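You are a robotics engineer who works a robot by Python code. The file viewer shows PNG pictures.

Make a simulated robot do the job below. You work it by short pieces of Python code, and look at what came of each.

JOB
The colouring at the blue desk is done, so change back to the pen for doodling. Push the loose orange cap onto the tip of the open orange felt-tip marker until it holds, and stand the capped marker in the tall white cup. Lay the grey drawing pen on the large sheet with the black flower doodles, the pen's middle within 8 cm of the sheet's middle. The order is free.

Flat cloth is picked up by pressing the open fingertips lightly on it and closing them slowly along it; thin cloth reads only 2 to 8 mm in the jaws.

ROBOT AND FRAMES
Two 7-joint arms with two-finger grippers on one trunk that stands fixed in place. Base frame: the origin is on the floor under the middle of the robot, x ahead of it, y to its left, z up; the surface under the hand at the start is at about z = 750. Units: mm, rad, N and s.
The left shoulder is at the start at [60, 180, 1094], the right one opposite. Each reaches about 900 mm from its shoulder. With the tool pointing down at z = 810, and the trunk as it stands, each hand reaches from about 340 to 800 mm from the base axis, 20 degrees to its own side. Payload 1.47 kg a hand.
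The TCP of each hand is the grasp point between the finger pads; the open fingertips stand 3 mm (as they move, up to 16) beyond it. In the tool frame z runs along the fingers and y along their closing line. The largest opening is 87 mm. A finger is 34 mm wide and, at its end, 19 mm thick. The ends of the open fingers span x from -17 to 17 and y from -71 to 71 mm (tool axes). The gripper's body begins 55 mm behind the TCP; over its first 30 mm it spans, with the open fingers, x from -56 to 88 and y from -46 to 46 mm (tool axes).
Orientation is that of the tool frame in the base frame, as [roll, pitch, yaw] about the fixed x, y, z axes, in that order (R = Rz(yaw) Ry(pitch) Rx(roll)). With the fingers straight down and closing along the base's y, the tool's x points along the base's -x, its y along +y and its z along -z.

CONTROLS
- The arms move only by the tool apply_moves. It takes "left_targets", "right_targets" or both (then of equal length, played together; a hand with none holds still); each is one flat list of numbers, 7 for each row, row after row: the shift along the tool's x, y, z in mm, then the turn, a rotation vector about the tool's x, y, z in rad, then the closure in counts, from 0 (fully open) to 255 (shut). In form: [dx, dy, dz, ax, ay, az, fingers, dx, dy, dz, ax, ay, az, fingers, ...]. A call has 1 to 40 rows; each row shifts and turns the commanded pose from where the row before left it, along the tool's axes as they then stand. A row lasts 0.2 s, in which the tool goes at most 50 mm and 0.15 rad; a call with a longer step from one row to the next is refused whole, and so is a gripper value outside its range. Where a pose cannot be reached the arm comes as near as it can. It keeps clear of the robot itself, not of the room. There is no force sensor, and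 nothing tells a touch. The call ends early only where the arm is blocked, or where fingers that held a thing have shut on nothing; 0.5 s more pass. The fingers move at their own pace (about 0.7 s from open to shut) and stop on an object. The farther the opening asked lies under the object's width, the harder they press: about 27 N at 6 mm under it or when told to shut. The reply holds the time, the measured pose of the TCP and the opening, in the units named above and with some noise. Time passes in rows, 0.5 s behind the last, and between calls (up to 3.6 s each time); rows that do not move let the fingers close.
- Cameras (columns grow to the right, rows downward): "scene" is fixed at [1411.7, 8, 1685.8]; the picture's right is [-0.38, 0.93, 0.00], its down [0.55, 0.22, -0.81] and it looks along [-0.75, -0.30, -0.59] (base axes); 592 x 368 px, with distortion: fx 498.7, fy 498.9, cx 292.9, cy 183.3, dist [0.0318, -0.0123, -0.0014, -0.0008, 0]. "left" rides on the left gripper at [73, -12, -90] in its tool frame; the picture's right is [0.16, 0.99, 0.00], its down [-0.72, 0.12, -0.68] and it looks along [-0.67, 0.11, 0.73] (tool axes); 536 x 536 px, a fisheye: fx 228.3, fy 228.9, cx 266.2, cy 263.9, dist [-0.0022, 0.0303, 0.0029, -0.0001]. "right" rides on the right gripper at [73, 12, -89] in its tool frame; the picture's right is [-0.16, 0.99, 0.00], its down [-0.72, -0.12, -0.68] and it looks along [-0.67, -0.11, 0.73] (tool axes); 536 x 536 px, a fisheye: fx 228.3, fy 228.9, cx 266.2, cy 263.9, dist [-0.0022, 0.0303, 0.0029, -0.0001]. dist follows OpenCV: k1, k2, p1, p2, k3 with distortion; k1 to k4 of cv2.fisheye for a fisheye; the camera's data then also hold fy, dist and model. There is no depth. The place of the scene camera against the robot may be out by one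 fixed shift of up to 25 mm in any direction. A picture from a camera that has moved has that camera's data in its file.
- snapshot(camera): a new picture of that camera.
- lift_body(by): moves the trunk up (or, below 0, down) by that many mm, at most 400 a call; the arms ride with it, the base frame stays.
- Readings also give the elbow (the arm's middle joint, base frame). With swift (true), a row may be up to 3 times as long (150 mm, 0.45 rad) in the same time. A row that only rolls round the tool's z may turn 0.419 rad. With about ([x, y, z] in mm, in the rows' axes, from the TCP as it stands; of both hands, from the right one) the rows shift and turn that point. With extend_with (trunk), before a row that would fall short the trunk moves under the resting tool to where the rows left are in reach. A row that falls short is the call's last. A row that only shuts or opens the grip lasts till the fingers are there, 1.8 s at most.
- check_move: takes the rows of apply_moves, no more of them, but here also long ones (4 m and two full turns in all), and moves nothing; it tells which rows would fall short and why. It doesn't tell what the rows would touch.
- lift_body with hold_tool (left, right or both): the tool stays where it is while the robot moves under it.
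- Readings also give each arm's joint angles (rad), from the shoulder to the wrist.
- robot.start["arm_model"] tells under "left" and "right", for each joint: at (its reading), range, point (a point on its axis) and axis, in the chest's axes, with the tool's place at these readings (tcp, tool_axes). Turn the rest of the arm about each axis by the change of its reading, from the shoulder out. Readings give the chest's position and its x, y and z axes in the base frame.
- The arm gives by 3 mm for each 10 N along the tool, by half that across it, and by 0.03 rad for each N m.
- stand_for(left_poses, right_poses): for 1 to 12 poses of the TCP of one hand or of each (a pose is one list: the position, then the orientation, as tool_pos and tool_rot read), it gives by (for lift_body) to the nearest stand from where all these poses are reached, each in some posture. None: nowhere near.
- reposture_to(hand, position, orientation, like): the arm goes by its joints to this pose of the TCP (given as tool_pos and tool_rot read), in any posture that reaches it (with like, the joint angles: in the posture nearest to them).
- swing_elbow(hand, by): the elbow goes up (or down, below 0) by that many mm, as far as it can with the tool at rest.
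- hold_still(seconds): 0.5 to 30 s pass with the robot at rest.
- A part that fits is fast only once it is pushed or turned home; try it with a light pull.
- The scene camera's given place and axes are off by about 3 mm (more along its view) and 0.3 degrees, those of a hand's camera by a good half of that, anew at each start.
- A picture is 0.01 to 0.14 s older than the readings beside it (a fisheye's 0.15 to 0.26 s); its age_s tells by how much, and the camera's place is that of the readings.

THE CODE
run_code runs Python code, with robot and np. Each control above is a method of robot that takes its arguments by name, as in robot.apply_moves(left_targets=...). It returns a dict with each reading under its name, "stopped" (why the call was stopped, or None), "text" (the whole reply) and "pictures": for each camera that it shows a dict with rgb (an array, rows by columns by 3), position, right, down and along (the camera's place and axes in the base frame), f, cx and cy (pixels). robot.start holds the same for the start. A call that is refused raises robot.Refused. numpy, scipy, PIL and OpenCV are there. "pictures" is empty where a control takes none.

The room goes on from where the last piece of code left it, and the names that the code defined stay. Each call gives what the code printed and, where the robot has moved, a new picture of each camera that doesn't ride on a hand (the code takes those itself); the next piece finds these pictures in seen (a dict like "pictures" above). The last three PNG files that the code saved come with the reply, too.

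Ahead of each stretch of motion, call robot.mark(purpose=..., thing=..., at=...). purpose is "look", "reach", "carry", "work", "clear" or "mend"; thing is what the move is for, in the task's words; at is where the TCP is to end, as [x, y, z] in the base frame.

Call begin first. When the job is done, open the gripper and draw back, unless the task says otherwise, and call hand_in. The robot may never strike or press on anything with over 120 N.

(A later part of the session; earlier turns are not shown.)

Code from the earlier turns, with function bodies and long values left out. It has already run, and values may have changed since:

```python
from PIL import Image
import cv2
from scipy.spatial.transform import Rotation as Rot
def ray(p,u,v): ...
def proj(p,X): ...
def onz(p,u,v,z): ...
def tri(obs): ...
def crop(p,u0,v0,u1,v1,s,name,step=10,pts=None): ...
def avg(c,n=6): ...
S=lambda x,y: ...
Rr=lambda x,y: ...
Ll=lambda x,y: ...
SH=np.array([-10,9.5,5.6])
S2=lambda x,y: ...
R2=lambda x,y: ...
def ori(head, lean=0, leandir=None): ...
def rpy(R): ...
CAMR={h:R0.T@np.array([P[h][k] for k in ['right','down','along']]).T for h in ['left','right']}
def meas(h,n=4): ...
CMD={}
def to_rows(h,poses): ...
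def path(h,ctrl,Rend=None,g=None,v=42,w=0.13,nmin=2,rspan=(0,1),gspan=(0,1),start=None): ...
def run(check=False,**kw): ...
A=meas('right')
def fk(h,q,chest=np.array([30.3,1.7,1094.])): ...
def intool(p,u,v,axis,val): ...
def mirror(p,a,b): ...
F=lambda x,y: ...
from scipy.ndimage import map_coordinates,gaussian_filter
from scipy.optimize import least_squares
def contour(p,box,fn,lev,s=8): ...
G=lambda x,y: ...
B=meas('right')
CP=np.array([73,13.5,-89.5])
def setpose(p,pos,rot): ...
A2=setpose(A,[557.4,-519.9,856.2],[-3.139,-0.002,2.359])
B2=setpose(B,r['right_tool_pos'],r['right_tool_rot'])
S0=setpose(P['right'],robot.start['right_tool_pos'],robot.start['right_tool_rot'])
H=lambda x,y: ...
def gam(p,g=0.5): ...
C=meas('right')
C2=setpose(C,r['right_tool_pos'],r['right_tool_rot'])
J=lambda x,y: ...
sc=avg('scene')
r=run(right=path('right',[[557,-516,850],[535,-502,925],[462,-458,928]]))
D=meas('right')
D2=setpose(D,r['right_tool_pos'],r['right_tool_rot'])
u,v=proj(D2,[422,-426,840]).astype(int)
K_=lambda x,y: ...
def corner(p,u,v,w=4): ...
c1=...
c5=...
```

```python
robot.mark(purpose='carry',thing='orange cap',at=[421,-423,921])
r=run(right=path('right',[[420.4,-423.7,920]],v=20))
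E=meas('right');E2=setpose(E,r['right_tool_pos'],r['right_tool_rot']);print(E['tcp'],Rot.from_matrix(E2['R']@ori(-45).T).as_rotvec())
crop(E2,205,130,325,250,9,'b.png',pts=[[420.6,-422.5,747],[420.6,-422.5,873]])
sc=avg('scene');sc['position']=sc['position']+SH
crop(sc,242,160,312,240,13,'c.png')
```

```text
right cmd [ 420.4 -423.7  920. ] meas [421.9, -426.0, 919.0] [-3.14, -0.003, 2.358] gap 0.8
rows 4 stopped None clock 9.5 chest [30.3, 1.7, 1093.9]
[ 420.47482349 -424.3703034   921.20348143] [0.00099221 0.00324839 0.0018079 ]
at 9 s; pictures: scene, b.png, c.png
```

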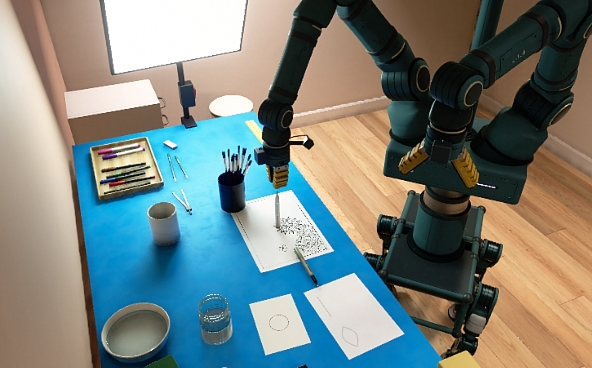

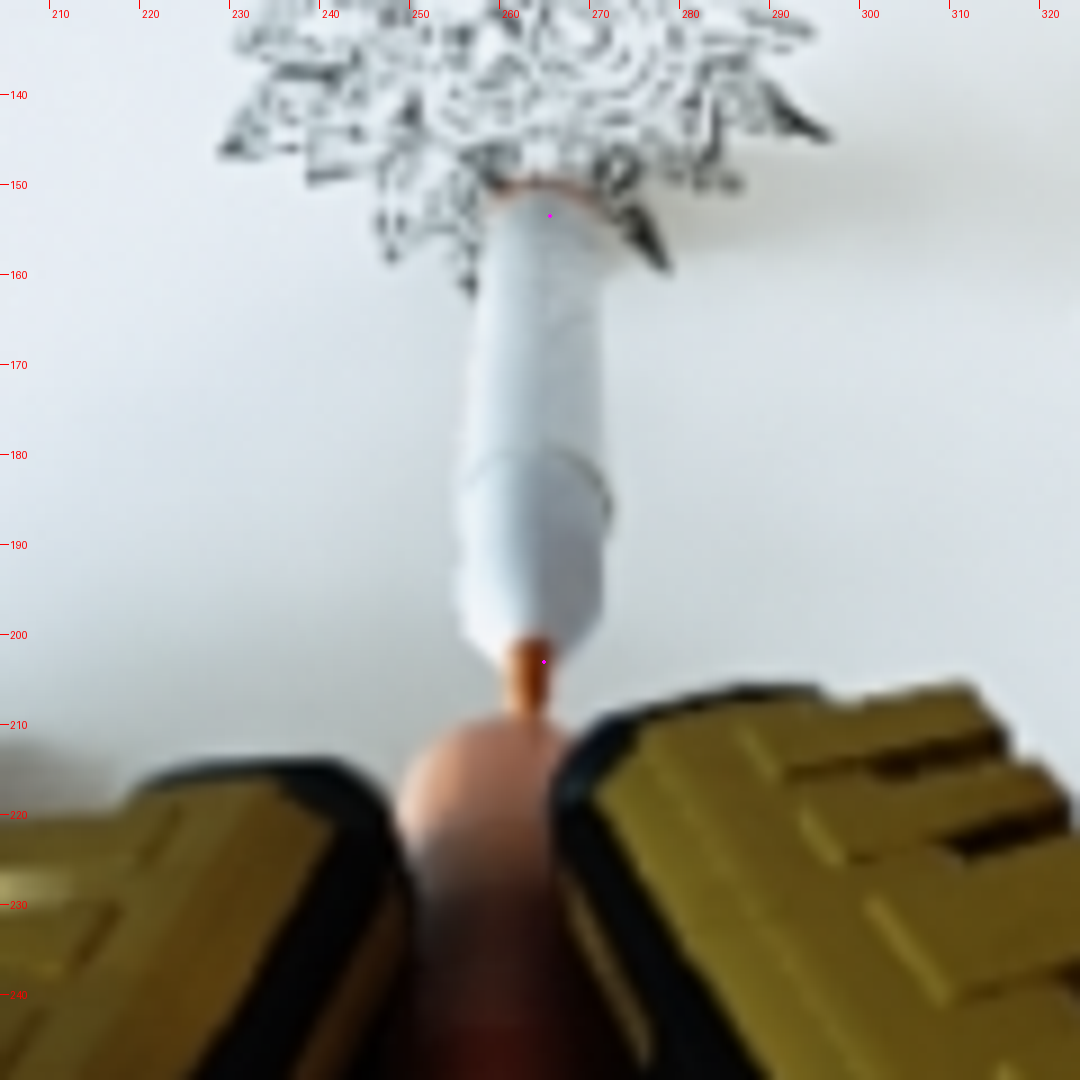

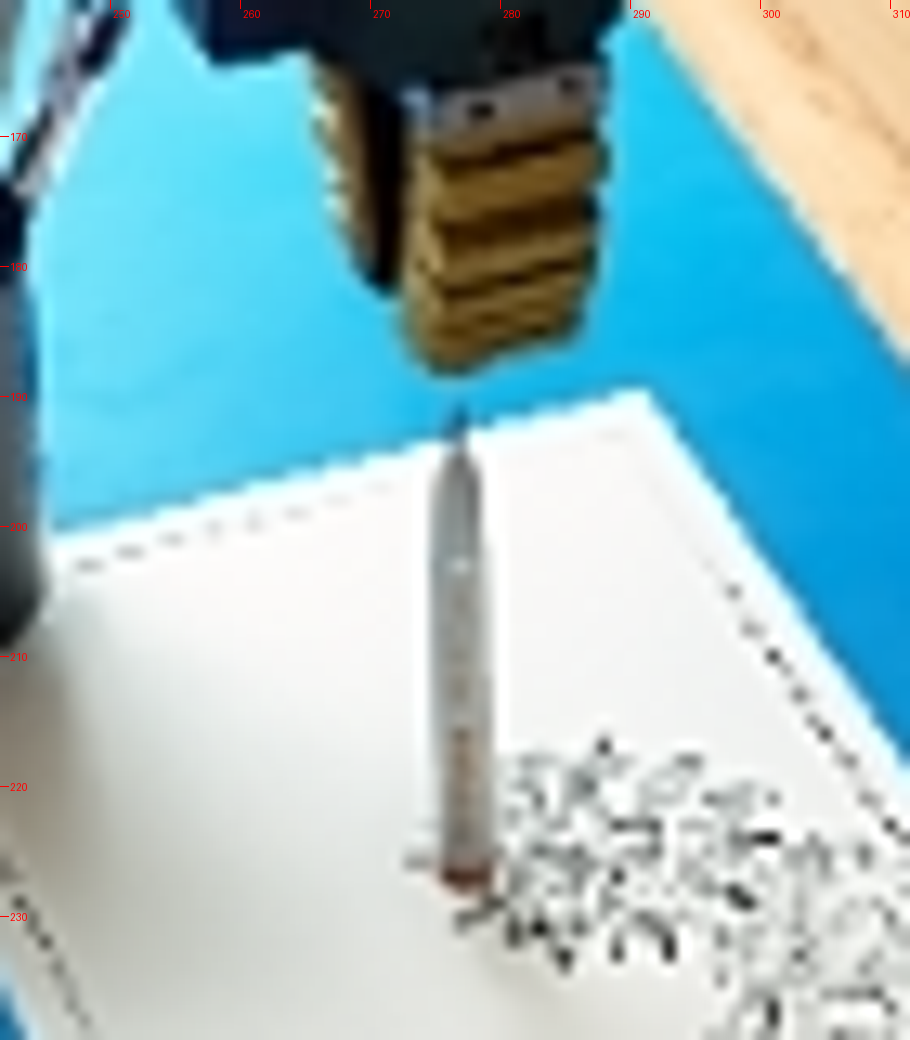

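```python
V={'A':A2,'B':B2,'D':D2,'E':E2}
prior={'A':[A2['tcp'],A['tcp'],[556,-519,855]],'B':[B2['tcp'],B['tcp'],[556.7,-516.4,777]],'C':[C2['tcp'],C['tcp'],[557.3,-515.8,777]],'D':[D2['tcp'],D['tcp'],[462,-458,928]],'E':[E2['tcp'],E['tcp'],[420.4,-423.7,920]]}
prior={k:np.array(v,float) for k,v in prior.items()}
off=np.mean([v-v[0] for v in prior.values()],0);print(off)
pm={k:(v-off).mean(0) for k,v in prior.items()};print(pm)
def projN(p,X):
    d=X-p['position']; x,y,z=d@p['right'],d@p['down'],d@p['along']
    r=np.hypot(x,y); t=np.arctan2(r,z); k=p['dist']
    td=t*(1+k[0]*t**2+k[1]*t**4+k[2]*t**6+k[3]*t**8)
    return np.stack([p['cx']+p['f']*td*x/r,p['cy']+p['fy']*td*y/r],-1)
def ortho(p,c,half,z,res=1.):
    g=np.arange(-half,half,res);xx,yy=np.meshgrid(g,g)
    X=np.stack([c[0]+xx,c[1]-yy,np.full_like(xx,z)],-1);uv=projN(p,X).astype(np.float32)
    return cv2.remap(p['rgb'],uv[...,0],uv[...,1],cv2.INTER_CUBIC)
ims=[ortho(V[k],[520,-450],330,747) for k in 'ABDE']
Image.fromarray(np.vstack([np.hstack(ims[:2]),np.hstack(ims[2:])])).save('a.png')
crop(E2,240,170,290,230,18,'b.png',step=5)
```

```text
[[ 0.          0.          0.        ]
 [-1.4912031   0.03161625  0.7191112 ]
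 [-1.62        1.14       -1.16      ]]
{'A': array([ 557.43976352, -520.35626508,  856.36383583]), 'B': array([ 558.66078226, -517.81655337,  777.96116731]), 'C': array([ 558.96129782, -517.08284206,  778.46186336]), 'D': array([ 463.47614754, -458.2636996 ,  929.79834342]), 'E': array([ 421.96200886, -425.08063988,  920.21479008])}
at 9 s; pictures: a.png, b.png
```

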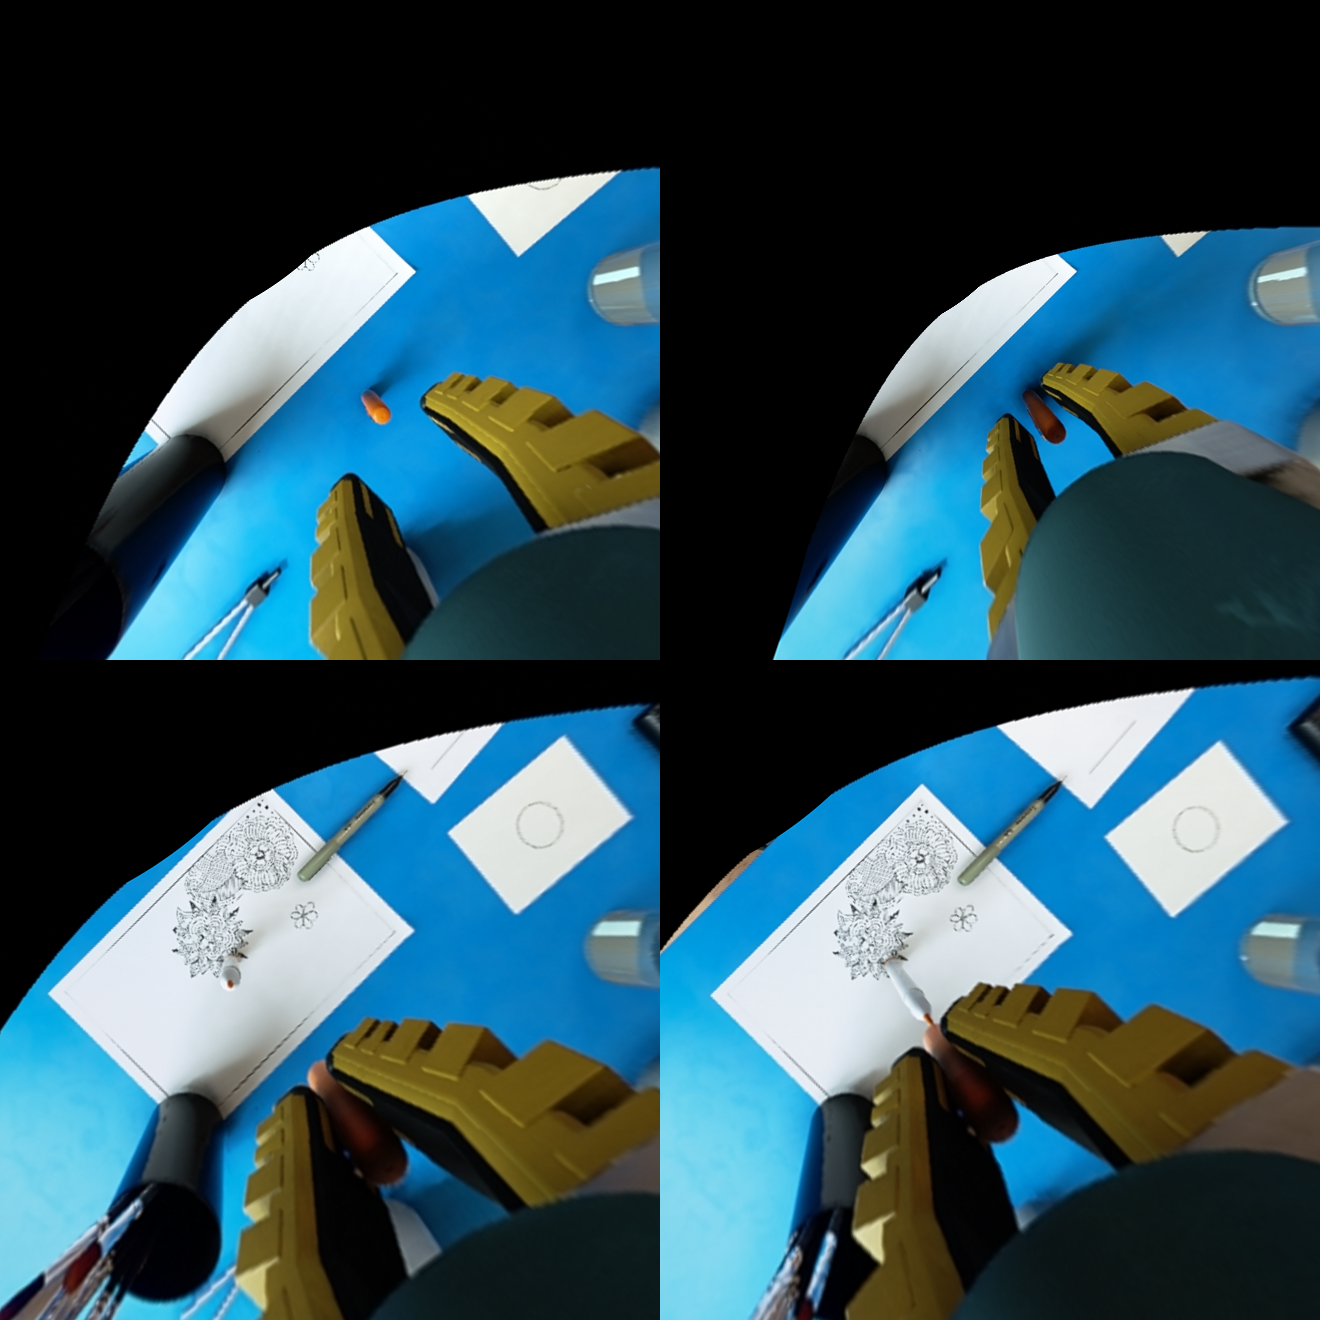

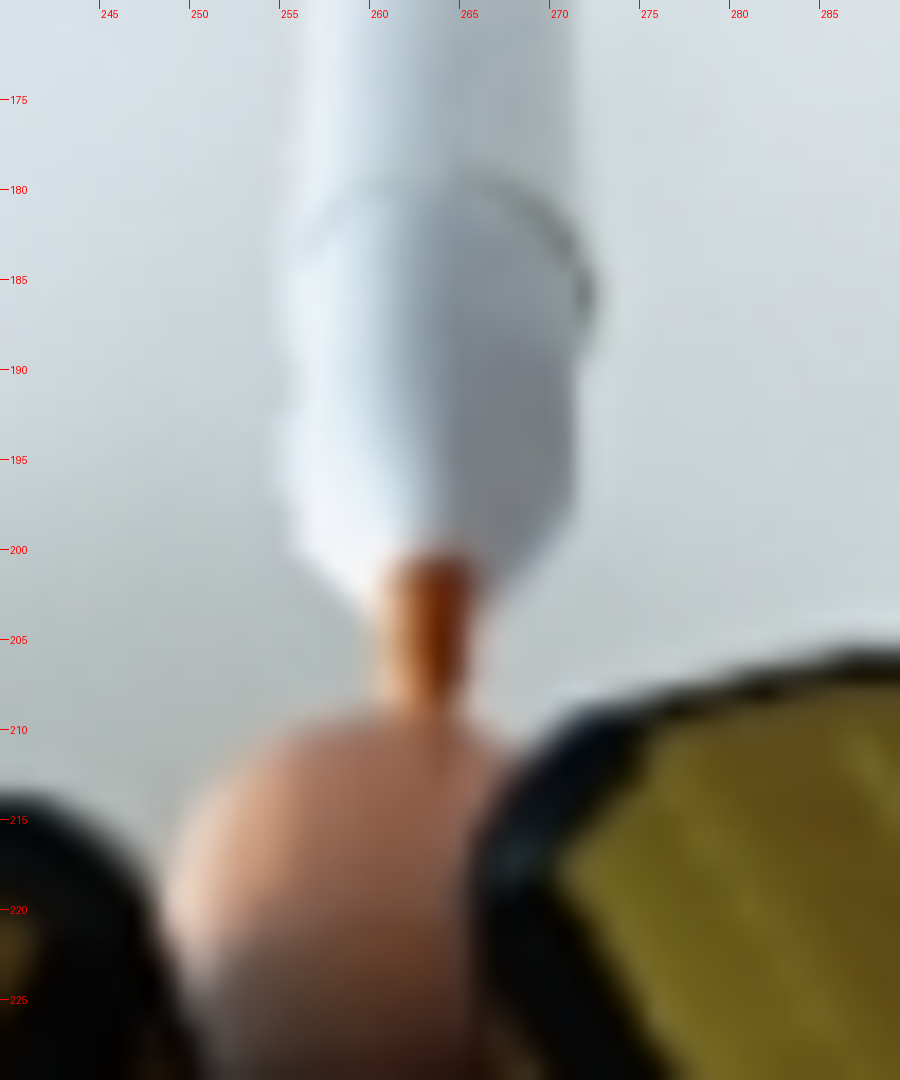

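```python
V['C']=C2
feat={'c1':((605,-391),'ABCDE'),'c3':((240,-455),'DE'),'c5':((707,-375),'ABCDE'),'c6':((637,-295),'DE'),'c7':((753,-199),'DE'),'c8':((820,-280),'DE'),'c9':((622,-266),'DE')}
obs=[]
for n,(c,ks) in feat.items():
    for k in ks:
        uv=corner(V[k],*proj(V[k],[*c,747]),w=5); uv=corner(V[k],*uv,w=4); obs.append((k,n,uv))
# doodle patches between D and E
for i,c in enumerate([(494,-377),(450,-316),(395,-392),(405,-335)]):
    a=ortho(D2,c,22,747,.5)[...,1].astype(np.float32);b=ortho(E2,c,22,747,.5)[...,1].astype(np.float32)
    sh=cv2.phaseCorrelate(a.copy(),b.copy())[0]
    Wm=np.array([[1,0,0],[0,1,2]],np.float32)
    cc,Wm=cv2.findTransformECC(gaussian_filter(a,2),gaussian_filter(b,2),Wm,cv2.MOTION_TRANSLATION)
    print(c,cc,Wm[:,2]*.5)
    n='d%d'%i;feat[n]=(c,'DE');obs+=[('D',n,proj(D2,[*c,747])),('E',n,proj(E2,[c[0]+Wm[0,2]*.5,c[1]-Wm[1,2]*.5,747]))]
ks=list(V);fs=list(feat)
def view(x,k):
    i=ks.index(k);p=dict(V[k]);R=Rot.from_rotvec(x[4+6*i+3:4+6*i+6]).as_matrix()@V[k]['R'];p['R']=R;p['tcp']=pm[k]+x[4+6*i:4+6*i+3];p['position']=p['tcp']+R@CP
    p['right'],p['down'],p['along']=(R@Rot.from_rotvec(x[:3]).as_matrix()@CAMR['right']).T;return p
nb=4+6*len(ks)
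def res(x):
    vs={k:view(x,k) for k in ks};o=[x[:3]/.003]
    for i in range(len(ks)): o+=[x[4+6*i:7+6*i]/.7,x[7+6*i:10+6*i]/.001]
    for k,n,uv in obs:
        j=fs.index(n);o.append((proj(vs[k],[*x[nb+2*j:nb+2*j+2],x[3]])-uv)/.25)
    return np.concatenate(o)
x0=np.r_[0,0,0,747,np.zeros(6*len(ks)),np.array([feat[n][0] for n in fs]).ravel()]
f=least_squares(res,x0,x_scale='jac');x=f.x
print('cost',f.cost,len(f.fun)-len(x),'rot',x[:3],'z',x[3],np.sqrt(np.diag(np.linalg.inv(f.jac.T@f.jac)))[:4])
VV={k:view(x,k) for k in ks};ZT=x[3];MR=Rot.from_rotvec(x[:3]).as_matrix()
for k in ks: print(k,VV[k]['tcp'].round(2),(prior[k]-VV[k]['tcp']).round(1).tolist())
M_=lambda x,y:(240+x/18-.5,170+y/18-.5)
L_=lambda x,y:(205+x/9-.5,130+y/9-.5)
def circres(p,pts,c,rad):
    return np.array([np.linalg.norm(onz(p,*uv,c[2])[:2]-c[:2])-rad for uv in pts])
shE=[M_(*a) for a in [(312,240),(345,200),(375,187),(490,185),(530,203),(568,245),(587,295),(584,335)]]
shD=[K_(*a) for a in [(560,398),(610,403),(645,425),(667,460),(672,495),(662,540),(635,578)]]
g=least_squares(lambda y:np.r_[circres(VV['E'],shE,y[:3],y[3]),circres(VV['D'],shD,y[:3],y[3])],[420,-423,845,7]);print('shoulder',g.x,g.fun.round(2))
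T=lambda p,X:(p['R'].T@(np.array(X)-p['tcp'])).round(2)
print('shoulder in tool',T(VV['E'],g.x[:3]))
X,e=tri([(VV['D'],*K_(520,565)),(VV['E'],*M_(424,640))]);print('nib',X,e,T(VV['E'],X))
X=onz(VV['E'],*L_(540,178),ZT);d=X-VV['E']['position'];d[2]=0;X=X+6.5*d/np.linalg.norm(d);print('base',X,T(VV['E'],[*X[:2],880]))
for k,uv in [('A',G(548,322)),('B',H(528,187))]:
    X=onz(VV[k],*uv,ZT);d=X-VV[k]['position'];d[2]=0;X=X+7.4*d/np.linalg.norm(d);print('cap',k,X,T(VV['B'],X),T(VV['C'],X))
X,e=tri([(VV['A'],*G(537,700)),(VV['B'],*H(522,657))]);print('vent',X,e,T(VV['B'],X))
rim=[M_(*a) for a in [(163,880),(175,835),(200,790),(240,752),(290,722),(345,709),(470,722),(505,750)]]
for z in [27,29,31]:
    W=np.array([intool(VV['E'],*uv,2,z)[:2] for uv in rim]);print(z,least_squares(lambda y:np.linalg.norm(W-y[:2],axis=1)-y[2],[0,0,7]).x,least_squares(lambda y:np.linalg.norm(W-y[:2],axis=1)-7.4,[0,0]).x)
print([intool(VV['E'],*J(510,868),0,xx) for xx in (0,1,2)])
```

```text
(494, -377) 0.8250314833321755 [-0.6848685  3.0003269]
(450, -316) 0.9460301481756689 [-0.09623486  3.7671535 ]
(395, -392) 0.9493984375002299 [0.59195197 2.7497187 ]
(405, -335) 0.9492518033855945 [0.4757694 3.565239 ]
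cost 12.215033727128965 33 rot [-0.00440205 -0.00440493 -0.00118236] z 748.7180313578449 [0.00247213 0.00235619 0.00272286 1.15748559]
A [ 556.96 -519.57  856.02] [[0.4, -0.3, 0.2], [-1.2, -1.4, 1.4], [-1.0, 0.6, -1.0]]
B [ 558.5  -518.25  778.08] [[0.5, -0.3, -0.1], [-1.3, 0.9, 0.4], [-1.8, 1.8, -1.1]]
D [ 463.92 -458.78  929.81] [[-0.5, 1.4, 1.0], [-2.0, 0.6, 0.3], [-1.9, 0.8, -1.8]]
E [ 422.26 -424.67  920.92] [[-0.4, -1.3, -1.9], [-1.8, 0.3, 0.3], [-1.9, 1.0, -0.9]]
C [ 558.86 -517.33  777.97] [[-0.1, 0.5, 0.8], [-1.2, -0.1, 1.2], [-1.6, 1.5, -1.0]]
shoulder [ 422.16290967 -423.00950545  844.16567436    6.46410721] [-0.08  0.14  0.   -0.08  0.02 -0.03  0.04 -0.01 -0.13  0.07  0.12  0.04
 -0.1  -0.11  0.1 ]
shoulder in tool [ 1.02  1.2  76.75]
nib [ 422. -423.  875.] [0.3, 0.3] [ 1.23  1.05 45.92]
base [ 422.51946962 -423.03184701  748.71803136] [ 0.85  1.39 40.92]
cap A [ 558.99109437 -515.99677092  748.71803136] [ 1.21  1.8  29.37] [ 0.82  0.91 29.26]
cap B [ 558.90868589 -515.33835624  748.71803136] [ 1.74  2.21 29.38] [ 1.34  1.32 29.26]
vent [ 559.6 -518.2  793.8] [0.3, 0.3] [ -0.73   0.89 -15.72]
27 [ 2.13539548 -0.53129907  7.0225257 ] [ 1.68523999 -0.42071421]
29 [ 0.91883568 -0.77217974  7.14308412] [ 0.61200547 -0.69674984]
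31 [-0.297724   -1.01306042  7.26364246] [-0.460786   -0.97294224]
[array([  0.        ,   0.03953597, -17.90002979]), array([  1.        ,   0.22392588, -18.8808513 ]), array([  2.        ,   0.4083158 , -19.86167281])]
at 9 s; pictures: none, as the robot has not moved
```

```python
p0,Rc,_=CMD['right']
p1=p0+Rc@[-0.1,1.6,0]
robot.mark(purpose='carry',thing='orange cap',at=[float(v) for v in p1+[0,0,-20]])
r=run(right=path('right',[p1+[0,0,-4],p1+[0,0,-10],p1+[0,0,-20]],v=8))
def shot(r):
    p=meas('right');q=setpose(p,np.mean([np.array(r['right_tool_pos']),p['tcp']-off[1],CMD['right'][0]-off[2]],0),r['right_tool_rot'])
    q['right'],q['down'],q['along']=(q['R']@MR@CAMR['right']).T;q['camtcp']=p['tcp']-off[1];return q
FW={n:np.r_[x[nb+2*j:nb+2*j+2],ZT] for j,n in enumerate(fs)}
def locate(q,names=('c1','c3','c5','c6','c7','c8','c9'),patches=((450,-316),(395,-392),(405,-335),(494,-377))):
    ob=[]
    for n in names:
        uv=corner(q,*proj(q,FW[n]),w=5);uv=corner(q,*uv,w=4);ob.append((FW[n],uv))
    for c in patches:
        a=ortho(VV['E'],c,22,ZT,.5)[...,1].astype(np.float32);b=ortho(q,c,22,ZT,.5)[...,1].astype(np.float32)
        cc,Wm=cv2.findTransformECC(gaussian_filter(a,2),gaussian_filter(b,2),np.array([[1,0,0],[0,1,0]],np.float32),cv2.MOTION_TRANSLATION)
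        ob.append((np.r_[c,ZT],proj(q,[c[0]+Wm[0,2]*.5,c[1]-Wm[1,2]*.5,ZT])))
    def mk(y):
        p=dict(q);R=Rot.from_rotvec(y[3:]).as_matrix()@q['R'];p['R']=R;p['tcp']=q['tcp']+y[:3];p['position']=p['tcp']+R@CP;p['right'],p['down'],p['along']=(R@MR@CAMR['right']).T;return p
    f=least_squares(lambda y:np.concatenate([y[:3]/3,y[3:]/.001]+[(proj(mk(y),X)-uv)/.25 for X,uv in ob]),np.zeros(6),x_scale='jac',loss='soft_l1')
    p=mk(f.x);print('located',p['tcp'].round(2),'cost',round(f.cost,1));return p
F1=locate(shot(r))
print('marker in tool',T(F1,[422.1,-423.0,860]))
ring=lambda c,rad:[np.array(c)+[rad*np.cos(a),rad*np.sin(a),0] for a in np.linspace(0,6.28,24)]
crop(F1,225,150,305,240,12,'b.png',pts=ring([422.16,-423.01,844.2],6.46))
```

```text
right cmd [ 421.6 -422.6  900. ] meas [423.0, -424.5, 901.5] [-3.14, -0.003, 2.358] gap 0.8
rows 4 stopped None clock 10.7 chest [30.2, 1.8, 1093.9]
located [ 420.76 -422.55  900.61] cost 4.3
marker in tool [-1.43  0.75 40.6 ]
at 11 s; pictures: scene, b.png
```

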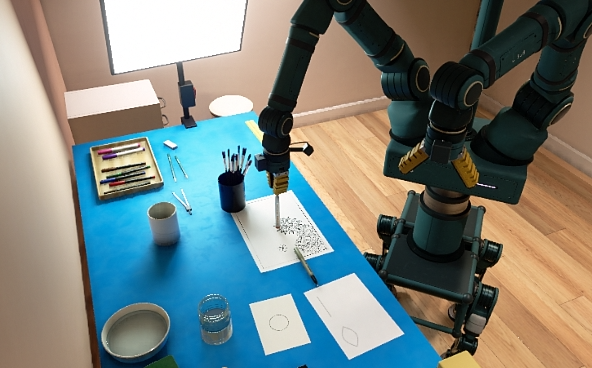

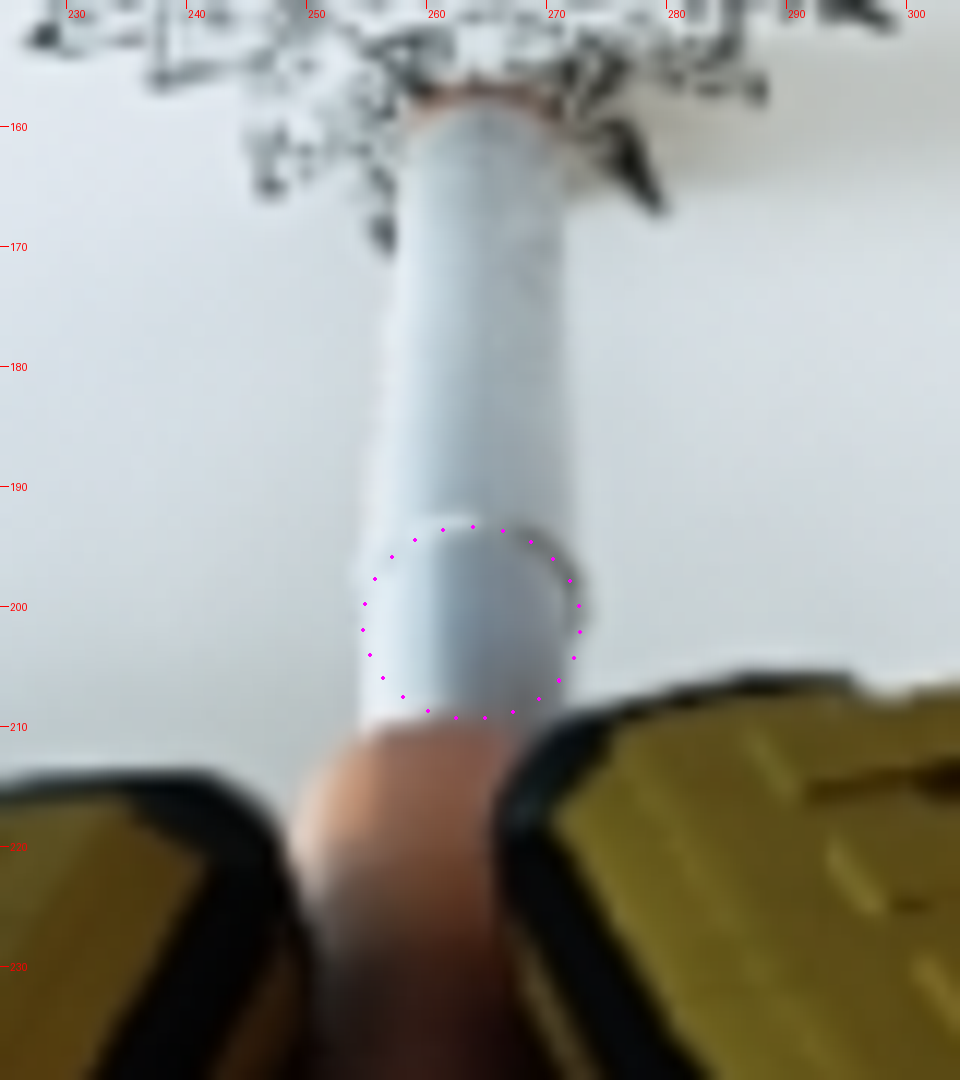

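```python
print(F1['camtcp'],r['right_joint angles'],fk('right',r['right_joint angles'])[0])
m=meas('right');print(m['tcp'],Rot.from_matrix(m['R']@ori(-45).T).as_rotvec(),Rot.from_matrix(F1['R']@ori(-45).T).as_rotvec())
for k,p in [('A',A),('B',B),('C',C),('D',D),('E',E)]: print(k,Rot.from_matrix(p['R']@ori(-45).T).as_rotvec().round(4),Rot.from_matrix(VV[k]['R']@ori(-45).T).as_rotvec().round(4),(p['tcp']-VV[k]['tcp']).round(2))
print(m['tcp']-F1['tcp'])
```

```text
[ 422.20039611 -424.66543691  900.07974792] [0.342, 0.438, -0.267, 2.014, -0.36, 0.541, 0.504] [ 423.44898812 -422.3482196   901.54386494]
[ 420.70919301 -424.63382066  900.79885912] [-0.00284799  0.00401764  0.0005522 ] [0.00073629 0.00487463 0.00119514]
A [-0.0028  0.0027  0.0036] [-0.0004  0.0035  0.0031] [-1.16 -1.42  1.43]
B [ 0.0021 -0.0039  0.0031] [ 0.004  -0.0028  0.002 ] [-1.33  0.87  0.36]
C [ 0.0024 -0.002   0.0027] [ 0.0038 -0.0025  0.0022] [-1.18 -0.15  1.17]
D [-0.0017  0.0034  0.0031] [0.0007 0.0029 0.0008] [-2.    0.56  0.34]
E [-0.0034  0.0024  0.0008] [0.0013 0.0029 0.0021] [-1.79  0.3   0.29]
[-0.04653083 -2.08373826  0.19294716]
at 11 s; pictures: none, as the robot has not moved
```

```python
def locate(q,names=('c1','c3','c5','c6','c7','c8','c9'),patches=((450,-316),(395,-392),(405,-335),(494,-377)),sr=.001):
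    ob=[]
    for n in names:
        uv=corner(q,*proj(q,FW[n]),w=5);uv=corner(q,*uv,w=4);ob.append((FW[n],uv))
    for c in patches:
        a=ortho(VV['E'],c,22,ZT,.5)[...,1].astype(np.float32);b=ortho(q,c,22,ZT,.5)[...,1].astype(np.float32)
        cc,Wm=cv2.findTransformECC(gaussian_filter(a,2),gaussian_filter(b,2),np.array([[1,0,0],[0,1,0]],np.float32),cv2.MOTION_TRANSLATION)
        ob.append((np.r_[c,ZT],proj(q,[c[0]+Wm[0,2]*.5,c[1]-Wm[1,2]*.5,ZT])))
    def mk(y):
        p=dict(q);R=Rot.from_rotvec(y[3:]).as_matrix()@q['R'];p['R']=R;p['tcp']=q['tcp']+y[:3];p['position']=p['tcp']+R@CP;p['right'],p['down'],p['along']=(R@MR@CAMR['right']).T;return p
    f=least_squares(lambda y:np.concatenate([y[:3]/5,y[3:]/sr]+[(proj(mk(y),X)-uv)/.25 for X,uv in ob]),np.zeros(6),x_scale='jac',loss='soft_l1')
    p=mk(f.x);print('located',p['tcp'].round(2),Rot.from_matrix(p['R']@ori(-45).T).as_rotvec().round(4),'cost',round(f.cost,1),'marker in tool',T(p,[422.1,-423.0,860]));return p
q=shot(r)
F2=locate(q);F3=locate(q,sr=.02);E3=locate(VV['E'],sr=.02);D3=locate(VV['D'],sr=.02)
print(np.abs(F2['rgb'].astype(float)-F1['rgb']).mean())
```

```text
located [ 420.75 -422.55  900.61] [0.0007 0.0049 0.0012] cost 4.2 marker in tool [-1.43  0.75 40.6 ]
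located [ 420.93 -422.5   900.83] [0.0007 0.0061 0.001 ] cost 2.4 marker in tool [-1.37  0.63 40.82]
located [ 422.34 -424.78  920.95] [0.0019 0.0032 0.0022] cost 2.1 marker in tool [ 1.21  1.15 60.95]
located [ 463.72 -458.35  929.97] [-0.0014  0.002   0.0005] cost 1.8 marker in tool [54.41 -4.24 70.  ]
3.7748651796985224
at 11 s; pictures: none, as the robot has not moved
```

```python
p0,Rc,_=CMD['right']
p1=p0+[2.5,-1.0,-7]
robot.mark(purpose='carry',thing='orange cap',at=[float(v) for v in p1])
r=run(right=path('right',[p1+[0,0,4],p1],v=5))
F1=locate(shot(r),sr=.003);print(F1['camtcp'],r['right_joint angles'])
crop(F1,225,150,305,240,12,'b.png',pts=ring([422.16,-423.01,844.2],6.46))
```

```text
right cmd [ 424.1 -423.6  893. ] meas [426.6, -425.5, 895.7] [-3.14, -0.003, 2.358] gap 0.8
rows 2 stopped None clock 11.6 chest [30.3, 1.7, 1093.9]
Traceback (most recent call last):
  File "code23", line 6, in <module>
    F1=locate(shot(r),sr=.003);print(F1['camtcp'],r['right_joint angles'])
  File "code22", line 8, in locate
    cc,Wm=cv2.findTransformECC(gaussian_filter(a,2),gaussian_filter(b,2),np.array([[1,0,0],[0,1,0]],np.float32),cv2.MOTION_TRANSLATION)
          ~~~~~~~~~~~~~~~~~~~~^^^^^^^^^^^^^^^^^^^^^^^^^^^^^^^^^^^^^^^^^^^^^^^^^^^^^^^^^^^^^^^^^^^^^^^^^^^^^^^^^^^^^^^^^^^^^^^^^^^^^^^^^
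cv2.error: OpenCV(4.12.0) /io/opencv/modules/video/src/ecc.cpp:589: error: (-7:Iterations do not converge) The algorithm stopped before its convergence. The correlation is going to be minimized. Images may be uncorrelated or non-overlapped in function 'findTransformECC'
at 12 s; pictures: scene
```

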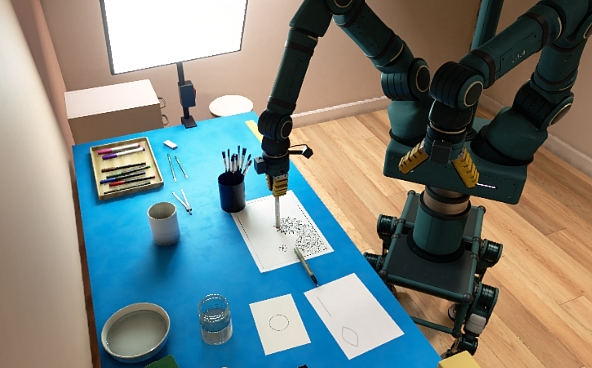

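```python
def loc2(r):
    q=shot(r)
    try:
        q=locate(q,patches=(),sr=.002);q=locate(q,sr=.002)
    except Exception as e: print('match failed')
    return q
F1=loc2(r);print(F1['camtcp'],r['right_joint angles'])
crop(F1,225,150,305,240,12,'b.png',pts=ring([422.16,-423.01,844.2],6.46))
crop(F1,0,0,536,536,2,'a.png',step=50,pts=list(FW.values()))
```

```text
located [ 423.27 -423.31  893.81] [0.0006 0.0045 0.0016] cost 5.0 marker in tool [ 0.93 -0.52 33.81]
located [ 423.37 -423.31  893.83] [0.0005 0.0048 0.0016] cost 4.7 marker in tool [ 0.99 -0.57 33.83]
[ 426.17657918 -425.10561958  893.55647212] [0.347, 0.459, -0.265, 2.005, -0.356, 0.529, 0.503]
at 12 s; pictures: b.png, a.png
```

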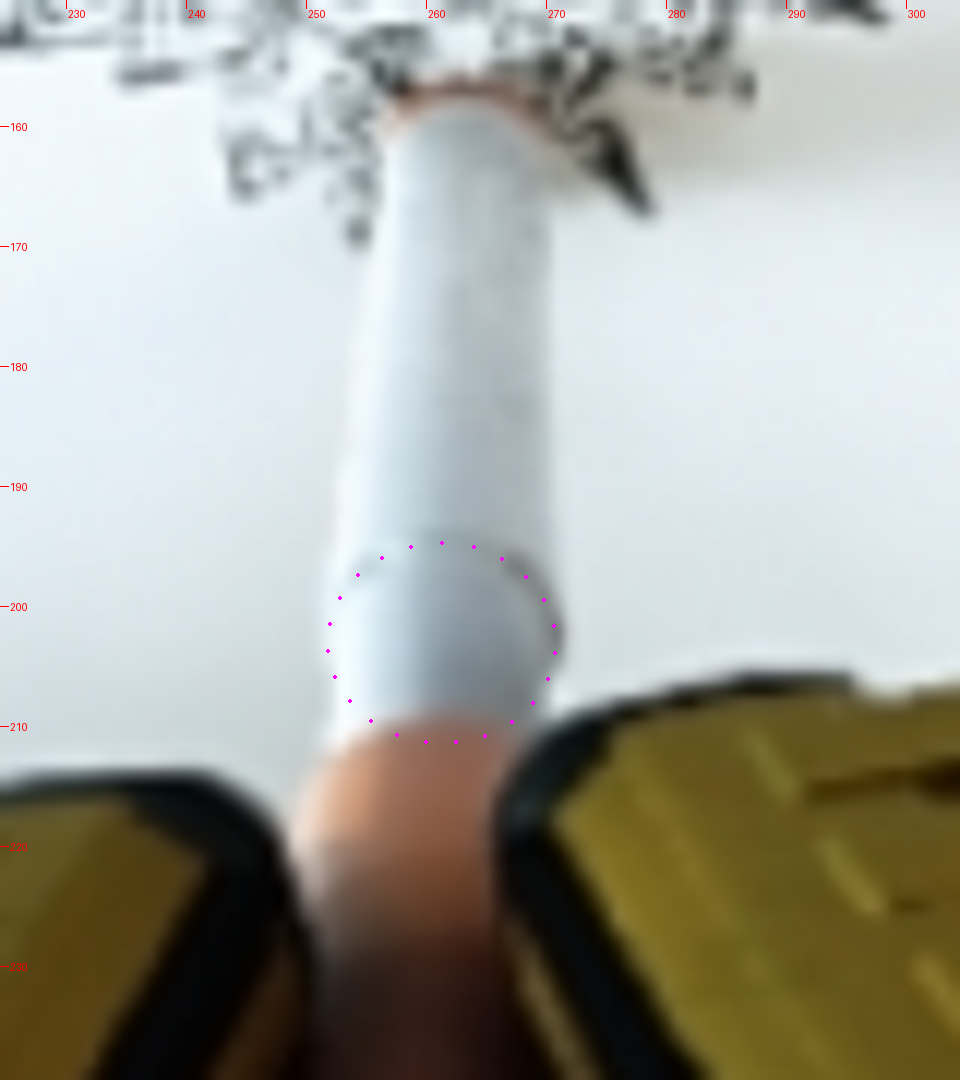

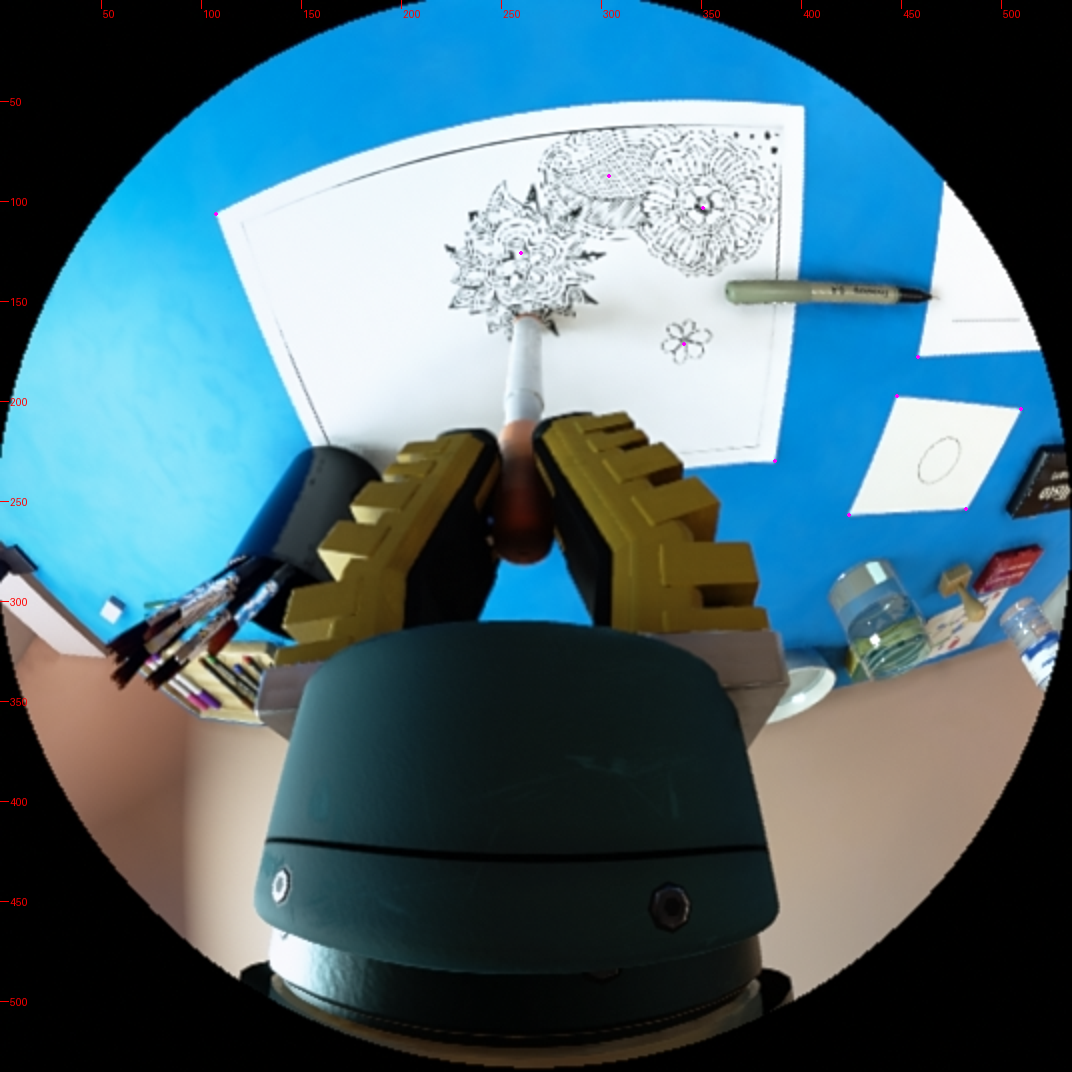

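```python
p1=CMD['right'][0]+[0,0,-16]
robot.mark(purpose='work',thing='orange cap',at=[424,-423.6,866])
r=run(right=path('right',[p1],v=5))
F1=loc2(r)
crop(F1,225,160,305,290,8,'b.png',pts=ring([422.16,-423.01,844.2],6.46)[::2])
```

```text
right cmd [ 424.1 -423.6  877. ] meas [425.1, -424.9, 877.4] [-3.138, -0.005, 2.358] gap 0.8
rows 5 stopped None clock 13.0 chest [30.3, 1.7, 1093.9]
located [ 423.51 -423.31  877.78] [0.0013 0.0059 0.0017] cost 3.9 marker in tool [ 1.13 -0.71 17.78]
located [ 423.6  -423.31  877.77] [0.0014 0.0061 0.0016] cost 3.9 marker in tool [ 1.18 -0.78 17.78]
at 13 s; pictures: scene, b.png
```

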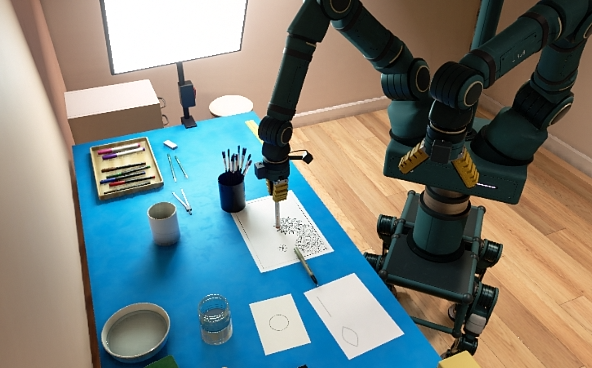

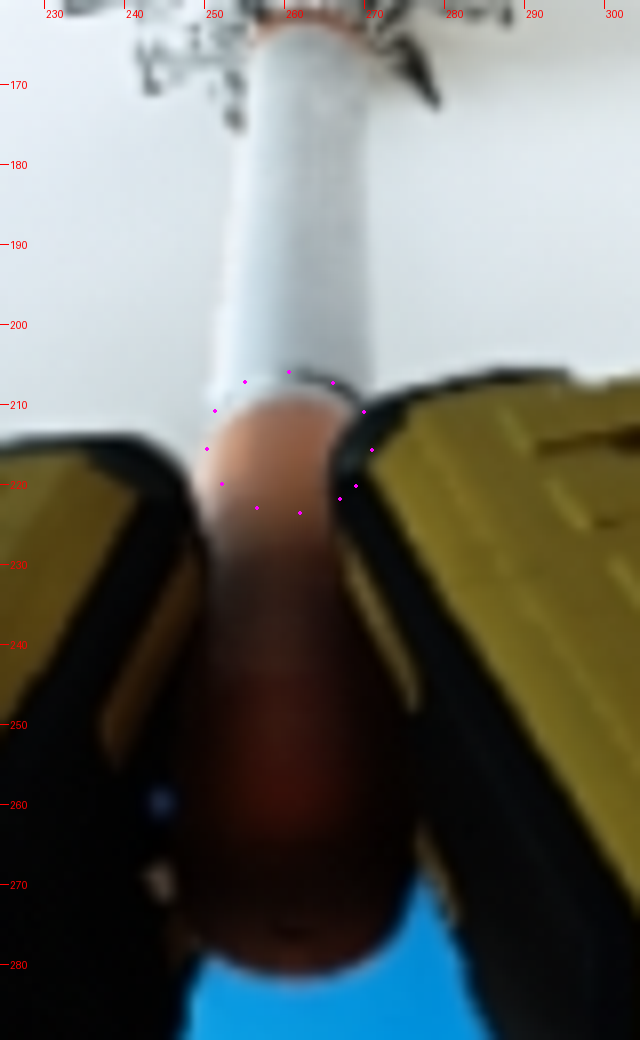

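```python
Fprev=F1
def prof(p):
    a=p['rgb'].astype(float)
    col=a[200:222,259:263,2].mean(1);d=np.diff(col);i=np.argmin(d[3:])+3;w=-d[i-2:i+3].clip(max=0);e1=200+.5+(w*np.arange(i-2,i+3)).sum()/w.sum()
    col=a[272:309,259:263,2].mean(1);d=np.diff(col);i=np.argmax(d);w=d[i-2:i+3].clip(min=0);e2=272+.5+(w*np.arange(i-2,i+3)).sum()/w.sum()
    X=intool(p,260.5,e1,0,8.5)
    print('rim row',round(e1,2),'top row',round(e2,2),'rim tool z',X[2].round(2),'rim z',(p['tcp'][2]-X[2]).round(2))
prof(Fprev)
p1=CMD['right'][0]+[0,0,-11]
r=run(right=path('right',[p1],v=3))
F1=loc2(r);prof(F1)
crop(F1,225,160,305,290,8,'b.png',pts=ring([422.16,-423.01,844.2],6.46)[::2])
```

```text
rim row 209.58 top row 281.78 rim tool z 27.09 rim z 850.68
right cmd [ 424.1 -423.6  866. ] meas [425.2, -422.7, 871.9] [-3.14, -0.001, 2.358] gap 5.6
rows 6 stopped None clock 14.4 chest [29.1, -0.0, 1093.0]
located [ 423.83 -422.59  872.09] [-0.0002  0.0034  0.0013] cost 4.0 marker in tool [ 0.91 -1.48 12.1 ]
located [ 423.88 -422.68  872.09] [0.0002 0.0037 0.0013] cost 3.5 marker in tool [ 1.   -1.46 12.1 ]
rim row 209.93 top row 283.99 rim tool z 26.67 rim z 845.42
at 14 s; pictures: scene, b.png
```

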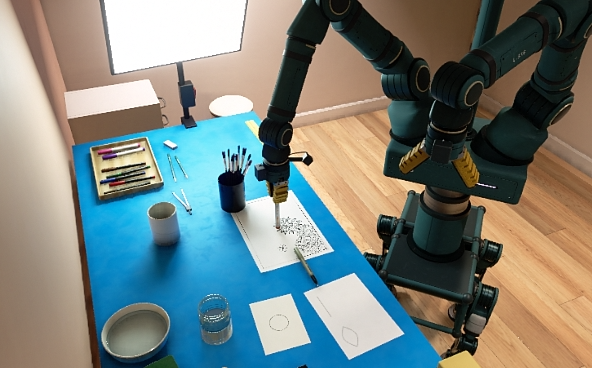

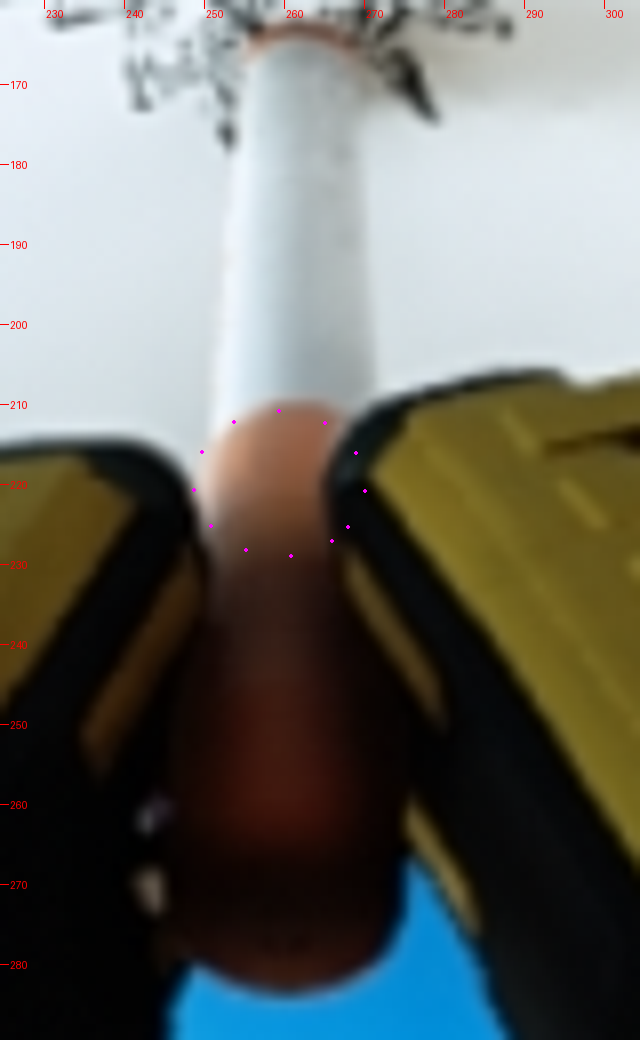

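```python
p1=CMD['right'][0]+[0,-0.4,-4]
robot.mark(purpose='work',thing='orange cap',at=[424,-424,870])
r=run(right=path('right',[p1],v=2))
F1=loc2(r);prof(F1)
crop(F1,225,160,305,300,8,'b.png',pts=ring([422.16,-423.01,844.2],6.46)[::2])
```

```text
right cmd [ 424.1 -424.   862. ] meas [425.3, -423.8, 869.8] [3.141, 0.005, 2.356] gap 9.4
rows 3 stopped None clock 15.1 chest [28.9, 0.2, 1093.0]
located [ 423.53 -422.93  870.59] [-0.0037 -0.001   0.0018] cost 4.4 marker in tool [ 1.   -1.04 10.59]
located [ 423.91 -422.84  870.71] [-0.0038  0.0001  0.0017] cost 3.0 marker in tool [ 1.2  -1.37 10.71]
rim row 210.95 top row 286.35 rim tool z 25.47 rim z 845.24
at 15 s; pictures: scene, b.png
```

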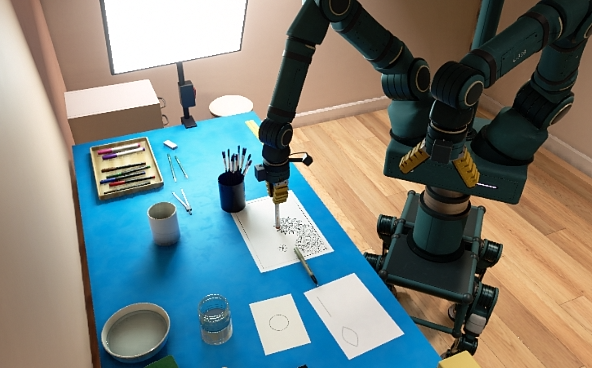

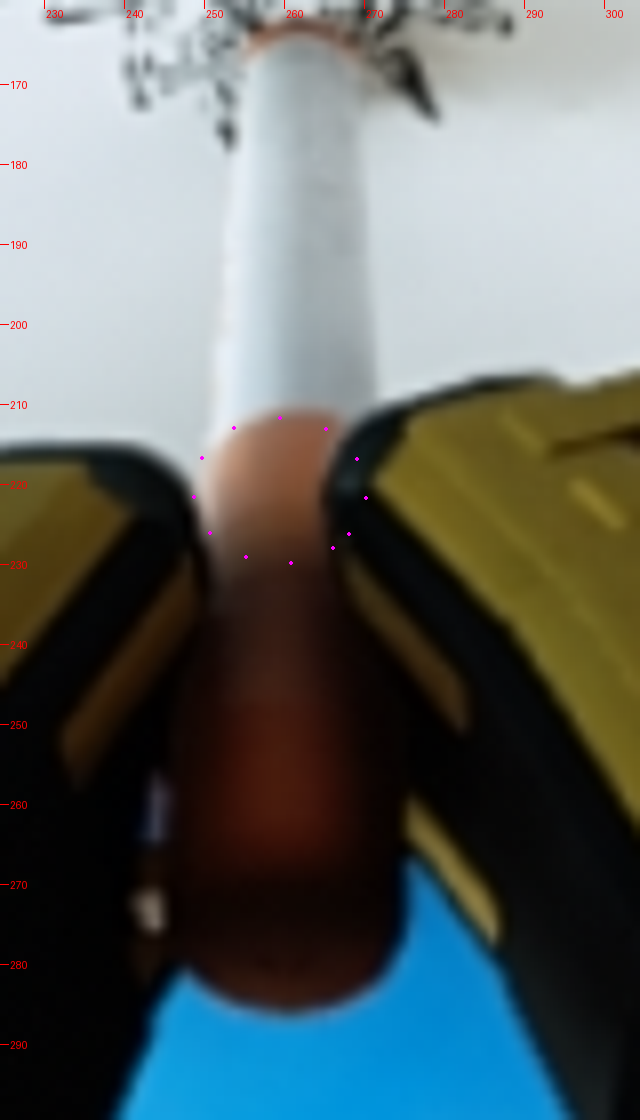

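```python
Fp=F1
p1=CMD['right'][0]+[0,0,22]
robot.mark(purpose='work',thing='orange cap',at=[float(v) for v in p1])
r=run(right=path('right',[p1],v=7))
F1=loc2(r);prof(F1)
crop(F1,225,150,305,300,7,'b.png',pts=ring([422.16,-423.01,844.2],6.46)[::2]+ring([422.3,-423.01,ZT],6.46)[::2])
sc2=avg('scene');sc2['position']=sc2['position']+SH
crop(sc2,242,160,312,240,13,'c.png')
```

```text
right cmd [ 424.1 -424.   884. ] meas [425.2, -425.8, 884.1] [-3.137, -0.003, 2.358] gap 1.0
rows 5 stopped None clock 16.6 chest [28.6, -0.3, 1093.8]
located [ 423.55 -423.49  884.13] [-0.0007  0.0055  0.0015] cost 3.1 marker in tool [ 1.29 -0.58 24.14]
located [ 423.54 -423.56  884.09] [-0.0003  0.0055  0.0016] cost 2.9 marker in tool [ 1.33 -0.52 24.1 ]
rim row 209.64 top row 282.71 rim tool z 27.01 rim z 857.08
at 17 s; pictures: scene, b.png, c.png
```

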